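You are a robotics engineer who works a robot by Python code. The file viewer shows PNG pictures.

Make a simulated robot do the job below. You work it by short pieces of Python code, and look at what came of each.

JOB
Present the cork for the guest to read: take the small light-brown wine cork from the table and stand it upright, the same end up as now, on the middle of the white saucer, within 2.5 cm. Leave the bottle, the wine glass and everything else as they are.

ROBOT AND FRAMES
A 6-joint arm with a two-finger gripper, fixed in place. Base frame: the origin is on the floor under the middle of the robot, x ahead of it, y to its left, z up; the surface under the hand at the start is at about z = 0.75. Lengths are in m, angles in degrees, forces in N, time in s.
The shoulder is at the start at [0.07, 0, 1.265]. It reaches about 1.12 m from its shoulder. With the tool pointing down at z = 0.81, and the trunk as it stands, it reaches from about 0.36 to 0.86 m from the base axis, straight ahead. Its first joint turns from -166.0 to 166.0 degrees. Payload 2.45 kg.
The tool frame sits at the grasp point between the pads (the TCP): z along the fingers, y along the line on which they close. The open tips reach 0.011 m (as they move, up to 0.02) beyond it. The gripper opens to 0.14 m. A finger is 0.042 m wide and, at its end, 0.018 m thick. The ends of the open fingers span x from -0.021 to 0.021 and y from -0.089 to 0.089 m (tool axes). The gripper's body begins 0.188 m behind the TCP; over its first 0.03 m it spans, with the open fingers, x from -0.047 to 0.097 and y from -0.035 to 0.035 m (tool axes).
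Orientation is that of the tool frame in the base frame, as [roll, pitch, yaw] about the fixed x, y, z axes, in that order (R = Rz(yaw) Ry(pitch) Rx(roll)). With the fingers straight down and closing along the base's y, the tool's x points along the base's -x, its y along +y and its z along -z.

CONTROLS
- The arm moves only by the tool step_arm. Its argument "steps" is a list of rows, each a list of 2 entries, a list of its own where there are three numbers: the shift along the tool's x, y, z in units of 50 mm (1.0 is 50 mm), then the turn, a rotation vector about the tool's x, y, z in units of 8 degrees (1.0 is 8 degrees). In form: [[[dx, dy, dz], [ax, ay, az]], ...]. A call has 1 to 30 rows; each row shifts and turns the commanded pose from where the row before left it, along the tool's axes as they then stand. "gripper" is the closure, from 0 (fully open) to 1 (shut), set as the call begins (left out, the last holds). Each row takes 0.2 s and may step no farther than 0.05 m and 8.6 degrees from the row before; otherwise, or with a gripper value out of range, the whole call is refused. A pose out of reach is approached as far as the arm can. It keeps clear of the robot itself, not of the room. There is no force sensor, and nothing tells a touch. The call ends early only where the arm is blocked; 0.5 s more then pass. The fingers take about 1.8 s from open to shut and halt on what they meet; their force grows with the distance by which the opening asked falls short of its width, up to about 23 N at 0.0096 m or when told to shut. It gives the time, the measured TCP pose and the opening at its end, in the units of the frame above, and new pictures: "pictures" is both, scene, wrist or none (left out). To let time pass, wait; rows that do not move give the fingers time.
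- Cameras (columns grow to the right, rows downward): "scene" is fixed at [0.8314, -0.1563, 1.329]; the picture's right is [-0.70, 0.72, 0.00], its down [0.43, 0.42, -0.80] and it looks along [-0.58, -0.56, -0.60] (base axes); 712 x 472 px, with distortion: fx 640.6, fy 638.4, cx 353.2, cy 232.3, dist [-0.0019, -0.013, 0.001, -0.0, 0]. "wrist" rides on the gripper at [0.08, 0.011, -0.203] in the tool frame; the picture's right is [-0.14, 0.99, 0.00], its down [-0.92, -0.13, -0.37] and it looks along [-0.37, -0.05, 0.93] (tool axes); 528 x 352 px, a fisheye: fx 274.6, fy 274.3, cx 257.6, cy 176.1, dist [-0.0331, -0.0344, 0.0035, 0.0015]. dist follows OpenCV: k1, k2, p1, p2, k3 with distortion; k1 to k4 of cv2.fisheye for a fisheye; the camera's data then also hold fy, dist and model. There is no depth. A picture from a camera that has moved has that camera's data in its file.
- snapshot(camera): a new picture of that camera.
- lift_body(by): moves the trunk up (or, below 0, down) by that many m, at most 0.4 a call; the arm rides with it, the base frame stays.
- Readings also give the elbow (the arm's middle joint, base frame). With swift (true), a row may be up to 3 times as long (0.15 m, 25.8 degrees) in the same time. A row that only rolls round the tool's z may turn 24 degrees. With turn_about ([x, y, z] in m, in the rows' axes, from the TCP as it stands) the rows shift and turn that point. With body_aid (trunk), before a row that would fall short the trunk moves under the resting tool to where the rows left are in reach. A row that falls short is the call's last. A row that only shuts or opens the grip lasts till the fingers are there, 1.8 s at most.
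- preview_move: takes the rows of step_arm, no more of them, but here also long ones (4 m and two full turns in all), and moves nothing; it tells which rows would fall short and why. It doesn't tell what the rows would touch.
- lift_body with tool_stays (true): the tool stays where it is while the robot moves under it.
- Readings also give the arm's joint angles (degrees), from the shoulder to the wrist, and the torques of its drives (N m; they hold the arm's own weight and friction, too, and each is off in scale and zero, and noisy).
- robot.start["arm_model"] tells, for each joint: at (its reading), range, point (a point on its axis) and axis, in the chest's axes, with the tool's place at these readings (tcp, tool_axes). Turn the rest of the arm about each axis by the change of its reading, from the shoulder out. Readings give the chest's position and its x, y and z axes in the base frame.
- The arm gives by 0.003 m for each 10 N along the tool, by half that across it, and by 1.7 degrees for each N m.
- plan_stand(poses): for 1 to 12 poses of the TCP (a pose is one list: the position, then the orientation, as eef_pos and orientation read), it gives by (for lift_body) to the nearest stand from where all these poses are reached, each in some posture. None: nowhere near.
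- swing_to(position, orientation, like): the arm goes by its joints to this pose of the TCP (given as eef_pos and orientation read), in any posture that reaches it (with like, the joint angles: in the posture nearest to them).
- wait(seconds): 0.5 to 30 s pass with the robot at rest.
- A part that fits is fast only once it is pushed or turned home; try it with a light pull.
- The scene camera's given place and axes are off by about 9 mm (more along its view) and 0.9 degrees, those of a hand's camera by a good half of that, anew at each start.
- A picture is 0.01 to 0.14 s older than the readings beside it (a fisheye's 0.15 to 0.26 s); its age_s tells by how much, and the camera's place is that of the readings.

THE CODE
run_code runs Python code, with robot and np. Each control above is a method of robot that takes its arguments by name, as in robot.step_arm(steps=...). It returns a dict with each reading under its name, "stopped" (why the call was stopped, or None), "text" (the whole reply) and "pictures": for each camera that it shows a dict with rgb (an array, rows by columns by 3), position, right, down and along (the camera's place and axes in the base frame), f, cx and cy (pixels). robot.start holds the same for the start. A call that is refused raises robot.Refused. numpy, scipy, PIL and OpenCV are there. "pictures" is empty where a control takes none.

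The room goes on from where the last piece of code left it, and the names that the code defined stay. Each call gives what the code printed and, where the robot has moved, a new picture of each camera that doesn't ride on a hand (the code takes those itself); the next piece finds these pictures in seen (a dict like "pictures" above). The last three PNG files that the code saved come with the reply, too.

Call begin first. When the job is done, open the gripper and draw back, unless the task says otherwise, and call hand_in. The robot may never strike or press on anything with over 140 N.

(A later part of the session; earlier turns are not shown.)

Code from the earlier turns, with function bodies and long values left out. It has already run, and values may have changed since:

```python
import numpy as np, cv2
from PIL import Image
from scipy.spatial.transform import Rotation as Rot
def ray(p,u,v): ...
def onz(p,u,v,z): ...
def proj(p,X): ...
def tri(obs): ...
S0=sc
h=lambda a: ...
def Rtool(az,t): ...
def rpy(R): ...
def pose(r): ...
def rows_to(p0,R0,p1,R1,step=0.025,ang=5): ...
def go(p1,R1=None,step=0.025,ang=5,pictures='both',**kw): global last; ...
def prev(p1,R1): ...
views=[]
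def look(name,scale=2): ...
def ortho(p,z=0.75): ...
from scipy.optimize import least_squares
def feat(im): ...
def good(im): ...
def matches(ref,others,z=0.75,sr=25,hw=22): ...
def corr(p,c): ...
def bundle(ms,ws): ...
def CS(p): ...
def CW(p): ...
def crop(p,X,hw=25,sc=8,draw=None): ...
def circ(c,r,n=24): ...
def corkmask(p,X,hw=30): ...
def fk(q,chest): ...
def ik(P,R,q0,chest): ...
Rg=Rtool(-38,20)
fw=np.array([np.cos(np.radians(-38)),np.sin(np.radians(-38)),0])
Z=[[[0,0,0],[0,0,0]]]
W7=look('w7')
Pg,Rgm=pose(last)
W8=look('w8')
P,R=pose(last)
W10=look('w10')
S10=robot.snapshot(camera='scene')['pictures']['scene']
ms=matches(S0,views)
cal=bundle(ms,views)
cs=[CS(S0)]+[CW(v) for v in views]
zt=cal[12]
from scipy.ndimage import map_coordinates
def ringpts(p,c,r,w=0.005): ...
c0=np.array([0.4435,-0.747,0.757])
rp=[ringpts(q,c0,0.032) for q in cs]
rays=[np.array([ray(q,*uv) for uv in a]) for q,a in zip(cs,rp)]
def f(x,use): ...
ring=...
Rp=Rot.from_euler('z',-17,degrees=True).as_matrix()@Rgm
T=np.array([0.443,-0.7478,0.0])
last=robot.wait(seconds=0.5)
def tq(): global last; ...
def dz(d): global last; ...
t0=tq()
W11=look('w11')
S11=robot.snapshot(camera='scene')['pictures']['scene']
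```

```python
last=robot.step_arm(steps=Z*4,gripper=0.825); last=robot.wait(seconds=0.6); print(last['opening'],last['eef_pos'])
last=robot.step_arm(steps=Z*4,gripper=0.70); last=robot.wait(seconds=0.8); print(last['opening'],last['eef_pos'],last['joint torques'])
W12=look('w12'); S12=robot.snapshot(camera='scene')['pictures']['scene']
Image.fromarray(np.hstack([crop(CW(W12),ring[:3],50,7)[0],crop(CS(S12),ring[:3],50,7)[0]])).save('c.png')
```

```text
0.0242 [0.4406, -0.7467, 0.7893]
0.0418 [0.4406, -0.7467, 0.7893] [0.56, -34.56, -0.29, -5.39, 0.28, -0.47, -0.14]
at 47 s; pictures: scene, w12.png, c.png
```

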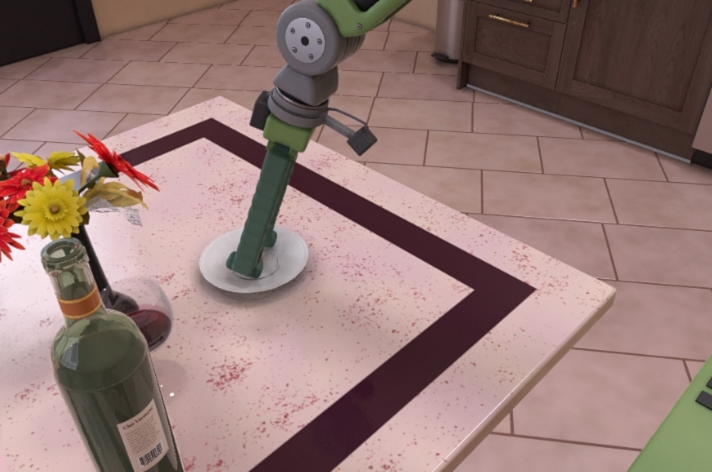

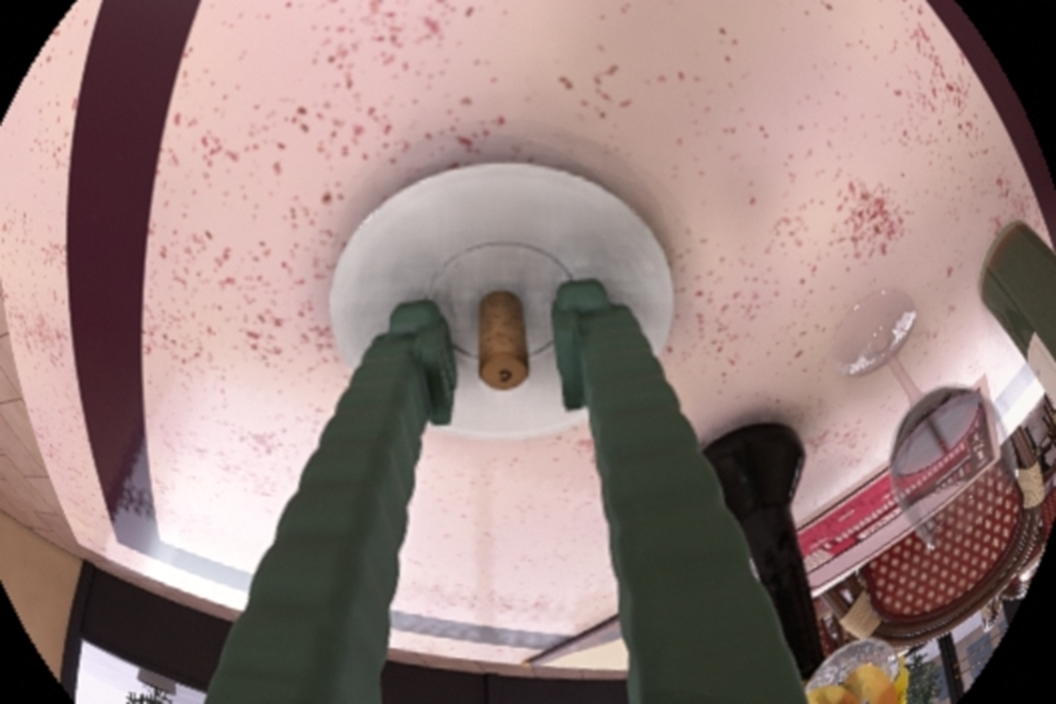

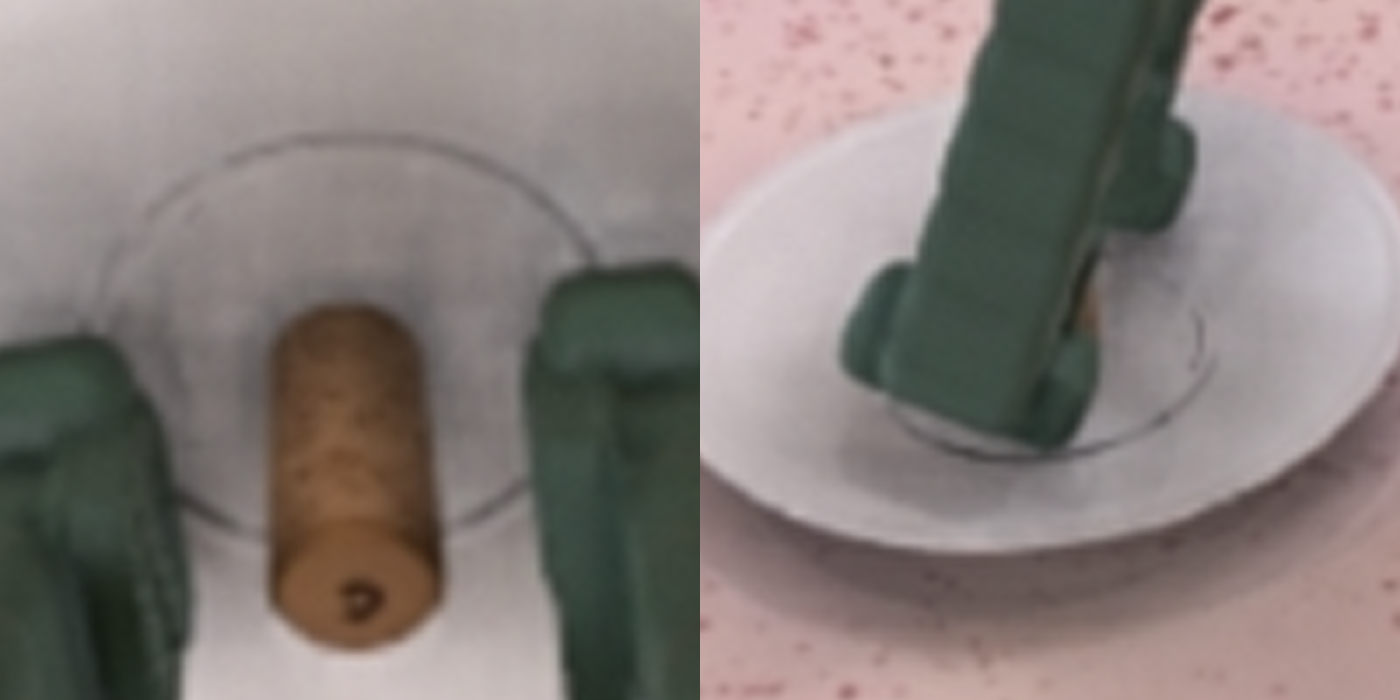

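```python
P,R=pose(last)
go(P-R[:,2]*0.05,R,step=0.006,pictures='none')
go([0.37,-0.64,0.94],Rtool(-55,15),step=0.015,ang=2,pictures='none')
last=robot.step_arm(steps=Z,gripper=0.0); last=robot.wait(seconds=2)
W13=look('w13'); S13=robot.snapshot(camera='scene')['pictures']['scene']
print(last['eef_pos'],last['opening'])
ck2=[circ(ring[:3],.0105),circ(ring[:3]+[0,0,0.044],.0105),circ(ring[:3],0.025,48)]
Image.fromarray(np.hstack([crop(CW(W13),ring[:3]+[0,0,.02],50,7,ck2)[0],crop(CS(S13),ring[:3]+[0,0,.02],50,7,ck2)[0]])).save('c.png')
d=np.abs(cv2.GaussianBlur(S13['rgb'],(0,0),1).astype(int)-cv2.GaussianBlur(S0['rgb'],(0,0),1).astype(int))
Image.fromarray(np.clip(d*4,0,255).astype(np.uint8)).save('d.png')
```

```text
pos [0.4312, -0.7343, 0.8367] ori [179.8, 19.9, 124.5] open 0.0418 q [65.1, 69.7, 0.0, 63.7, 7.5, 27.2, -15.7]
pos [0.3706, -0.6393, 0.9384] ori [-179.8, 15.3, 125.1] open 0.0418 q [66.0, 48.8, 0.0, 89.8, 6.0, 26.6, -16.1]
[0.3707, -0.6393, 0.9386] 0.1397
at 56 s; pictures: scene, w13.png, c.png, d.png
```

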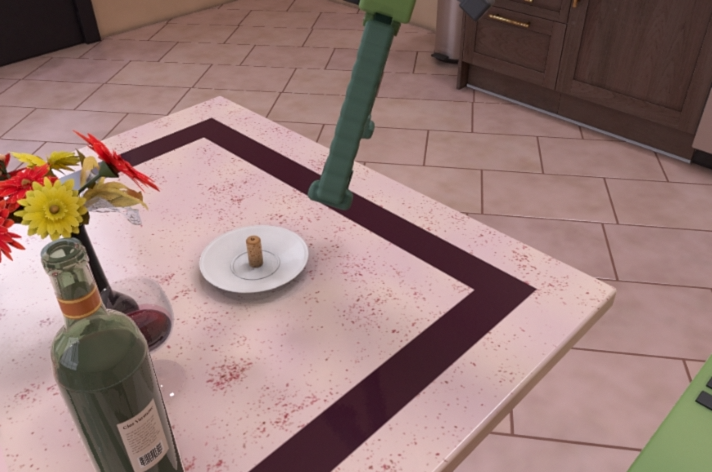

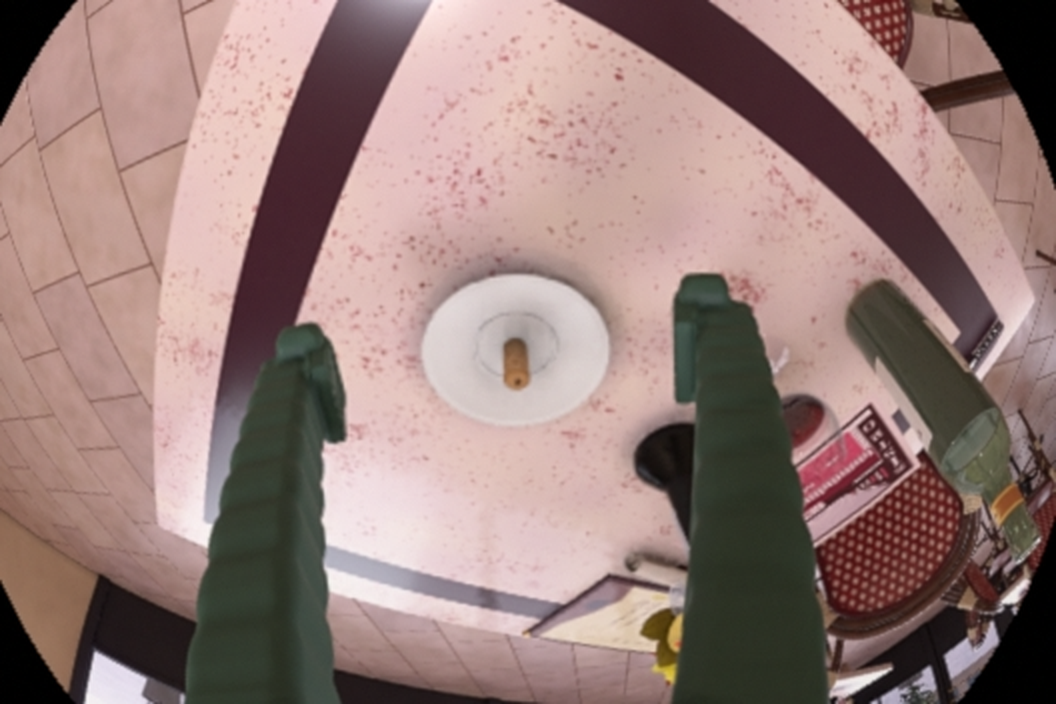

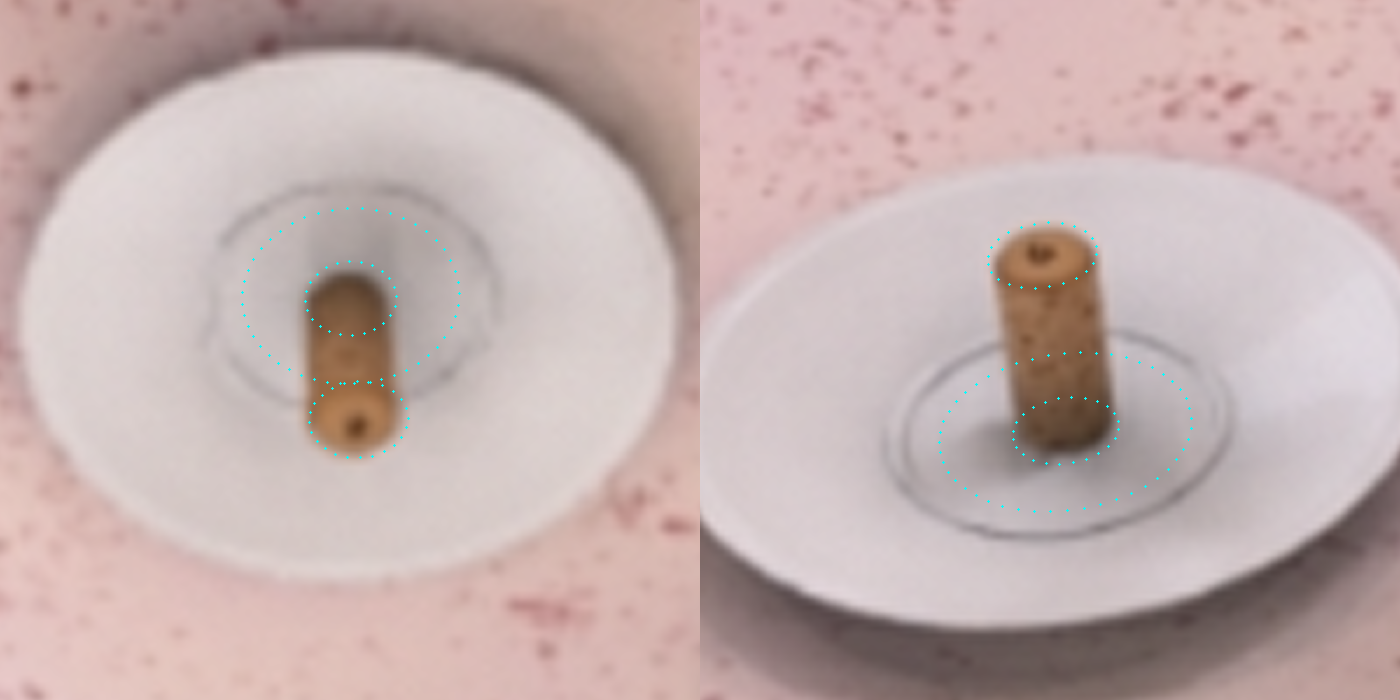

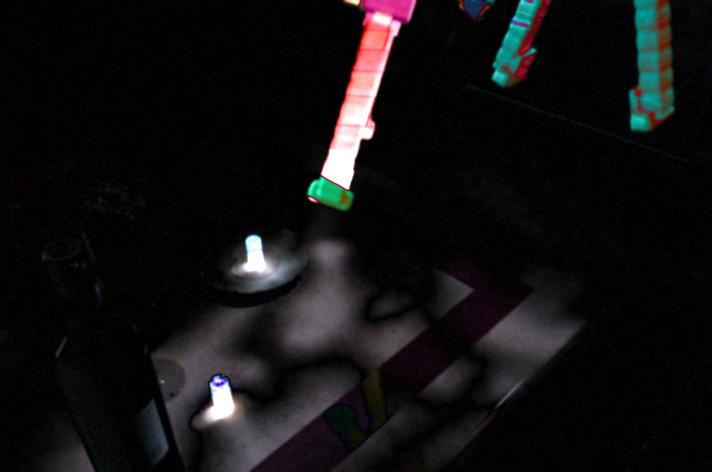

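Request:
hand_in()

```text
Handed in.
```

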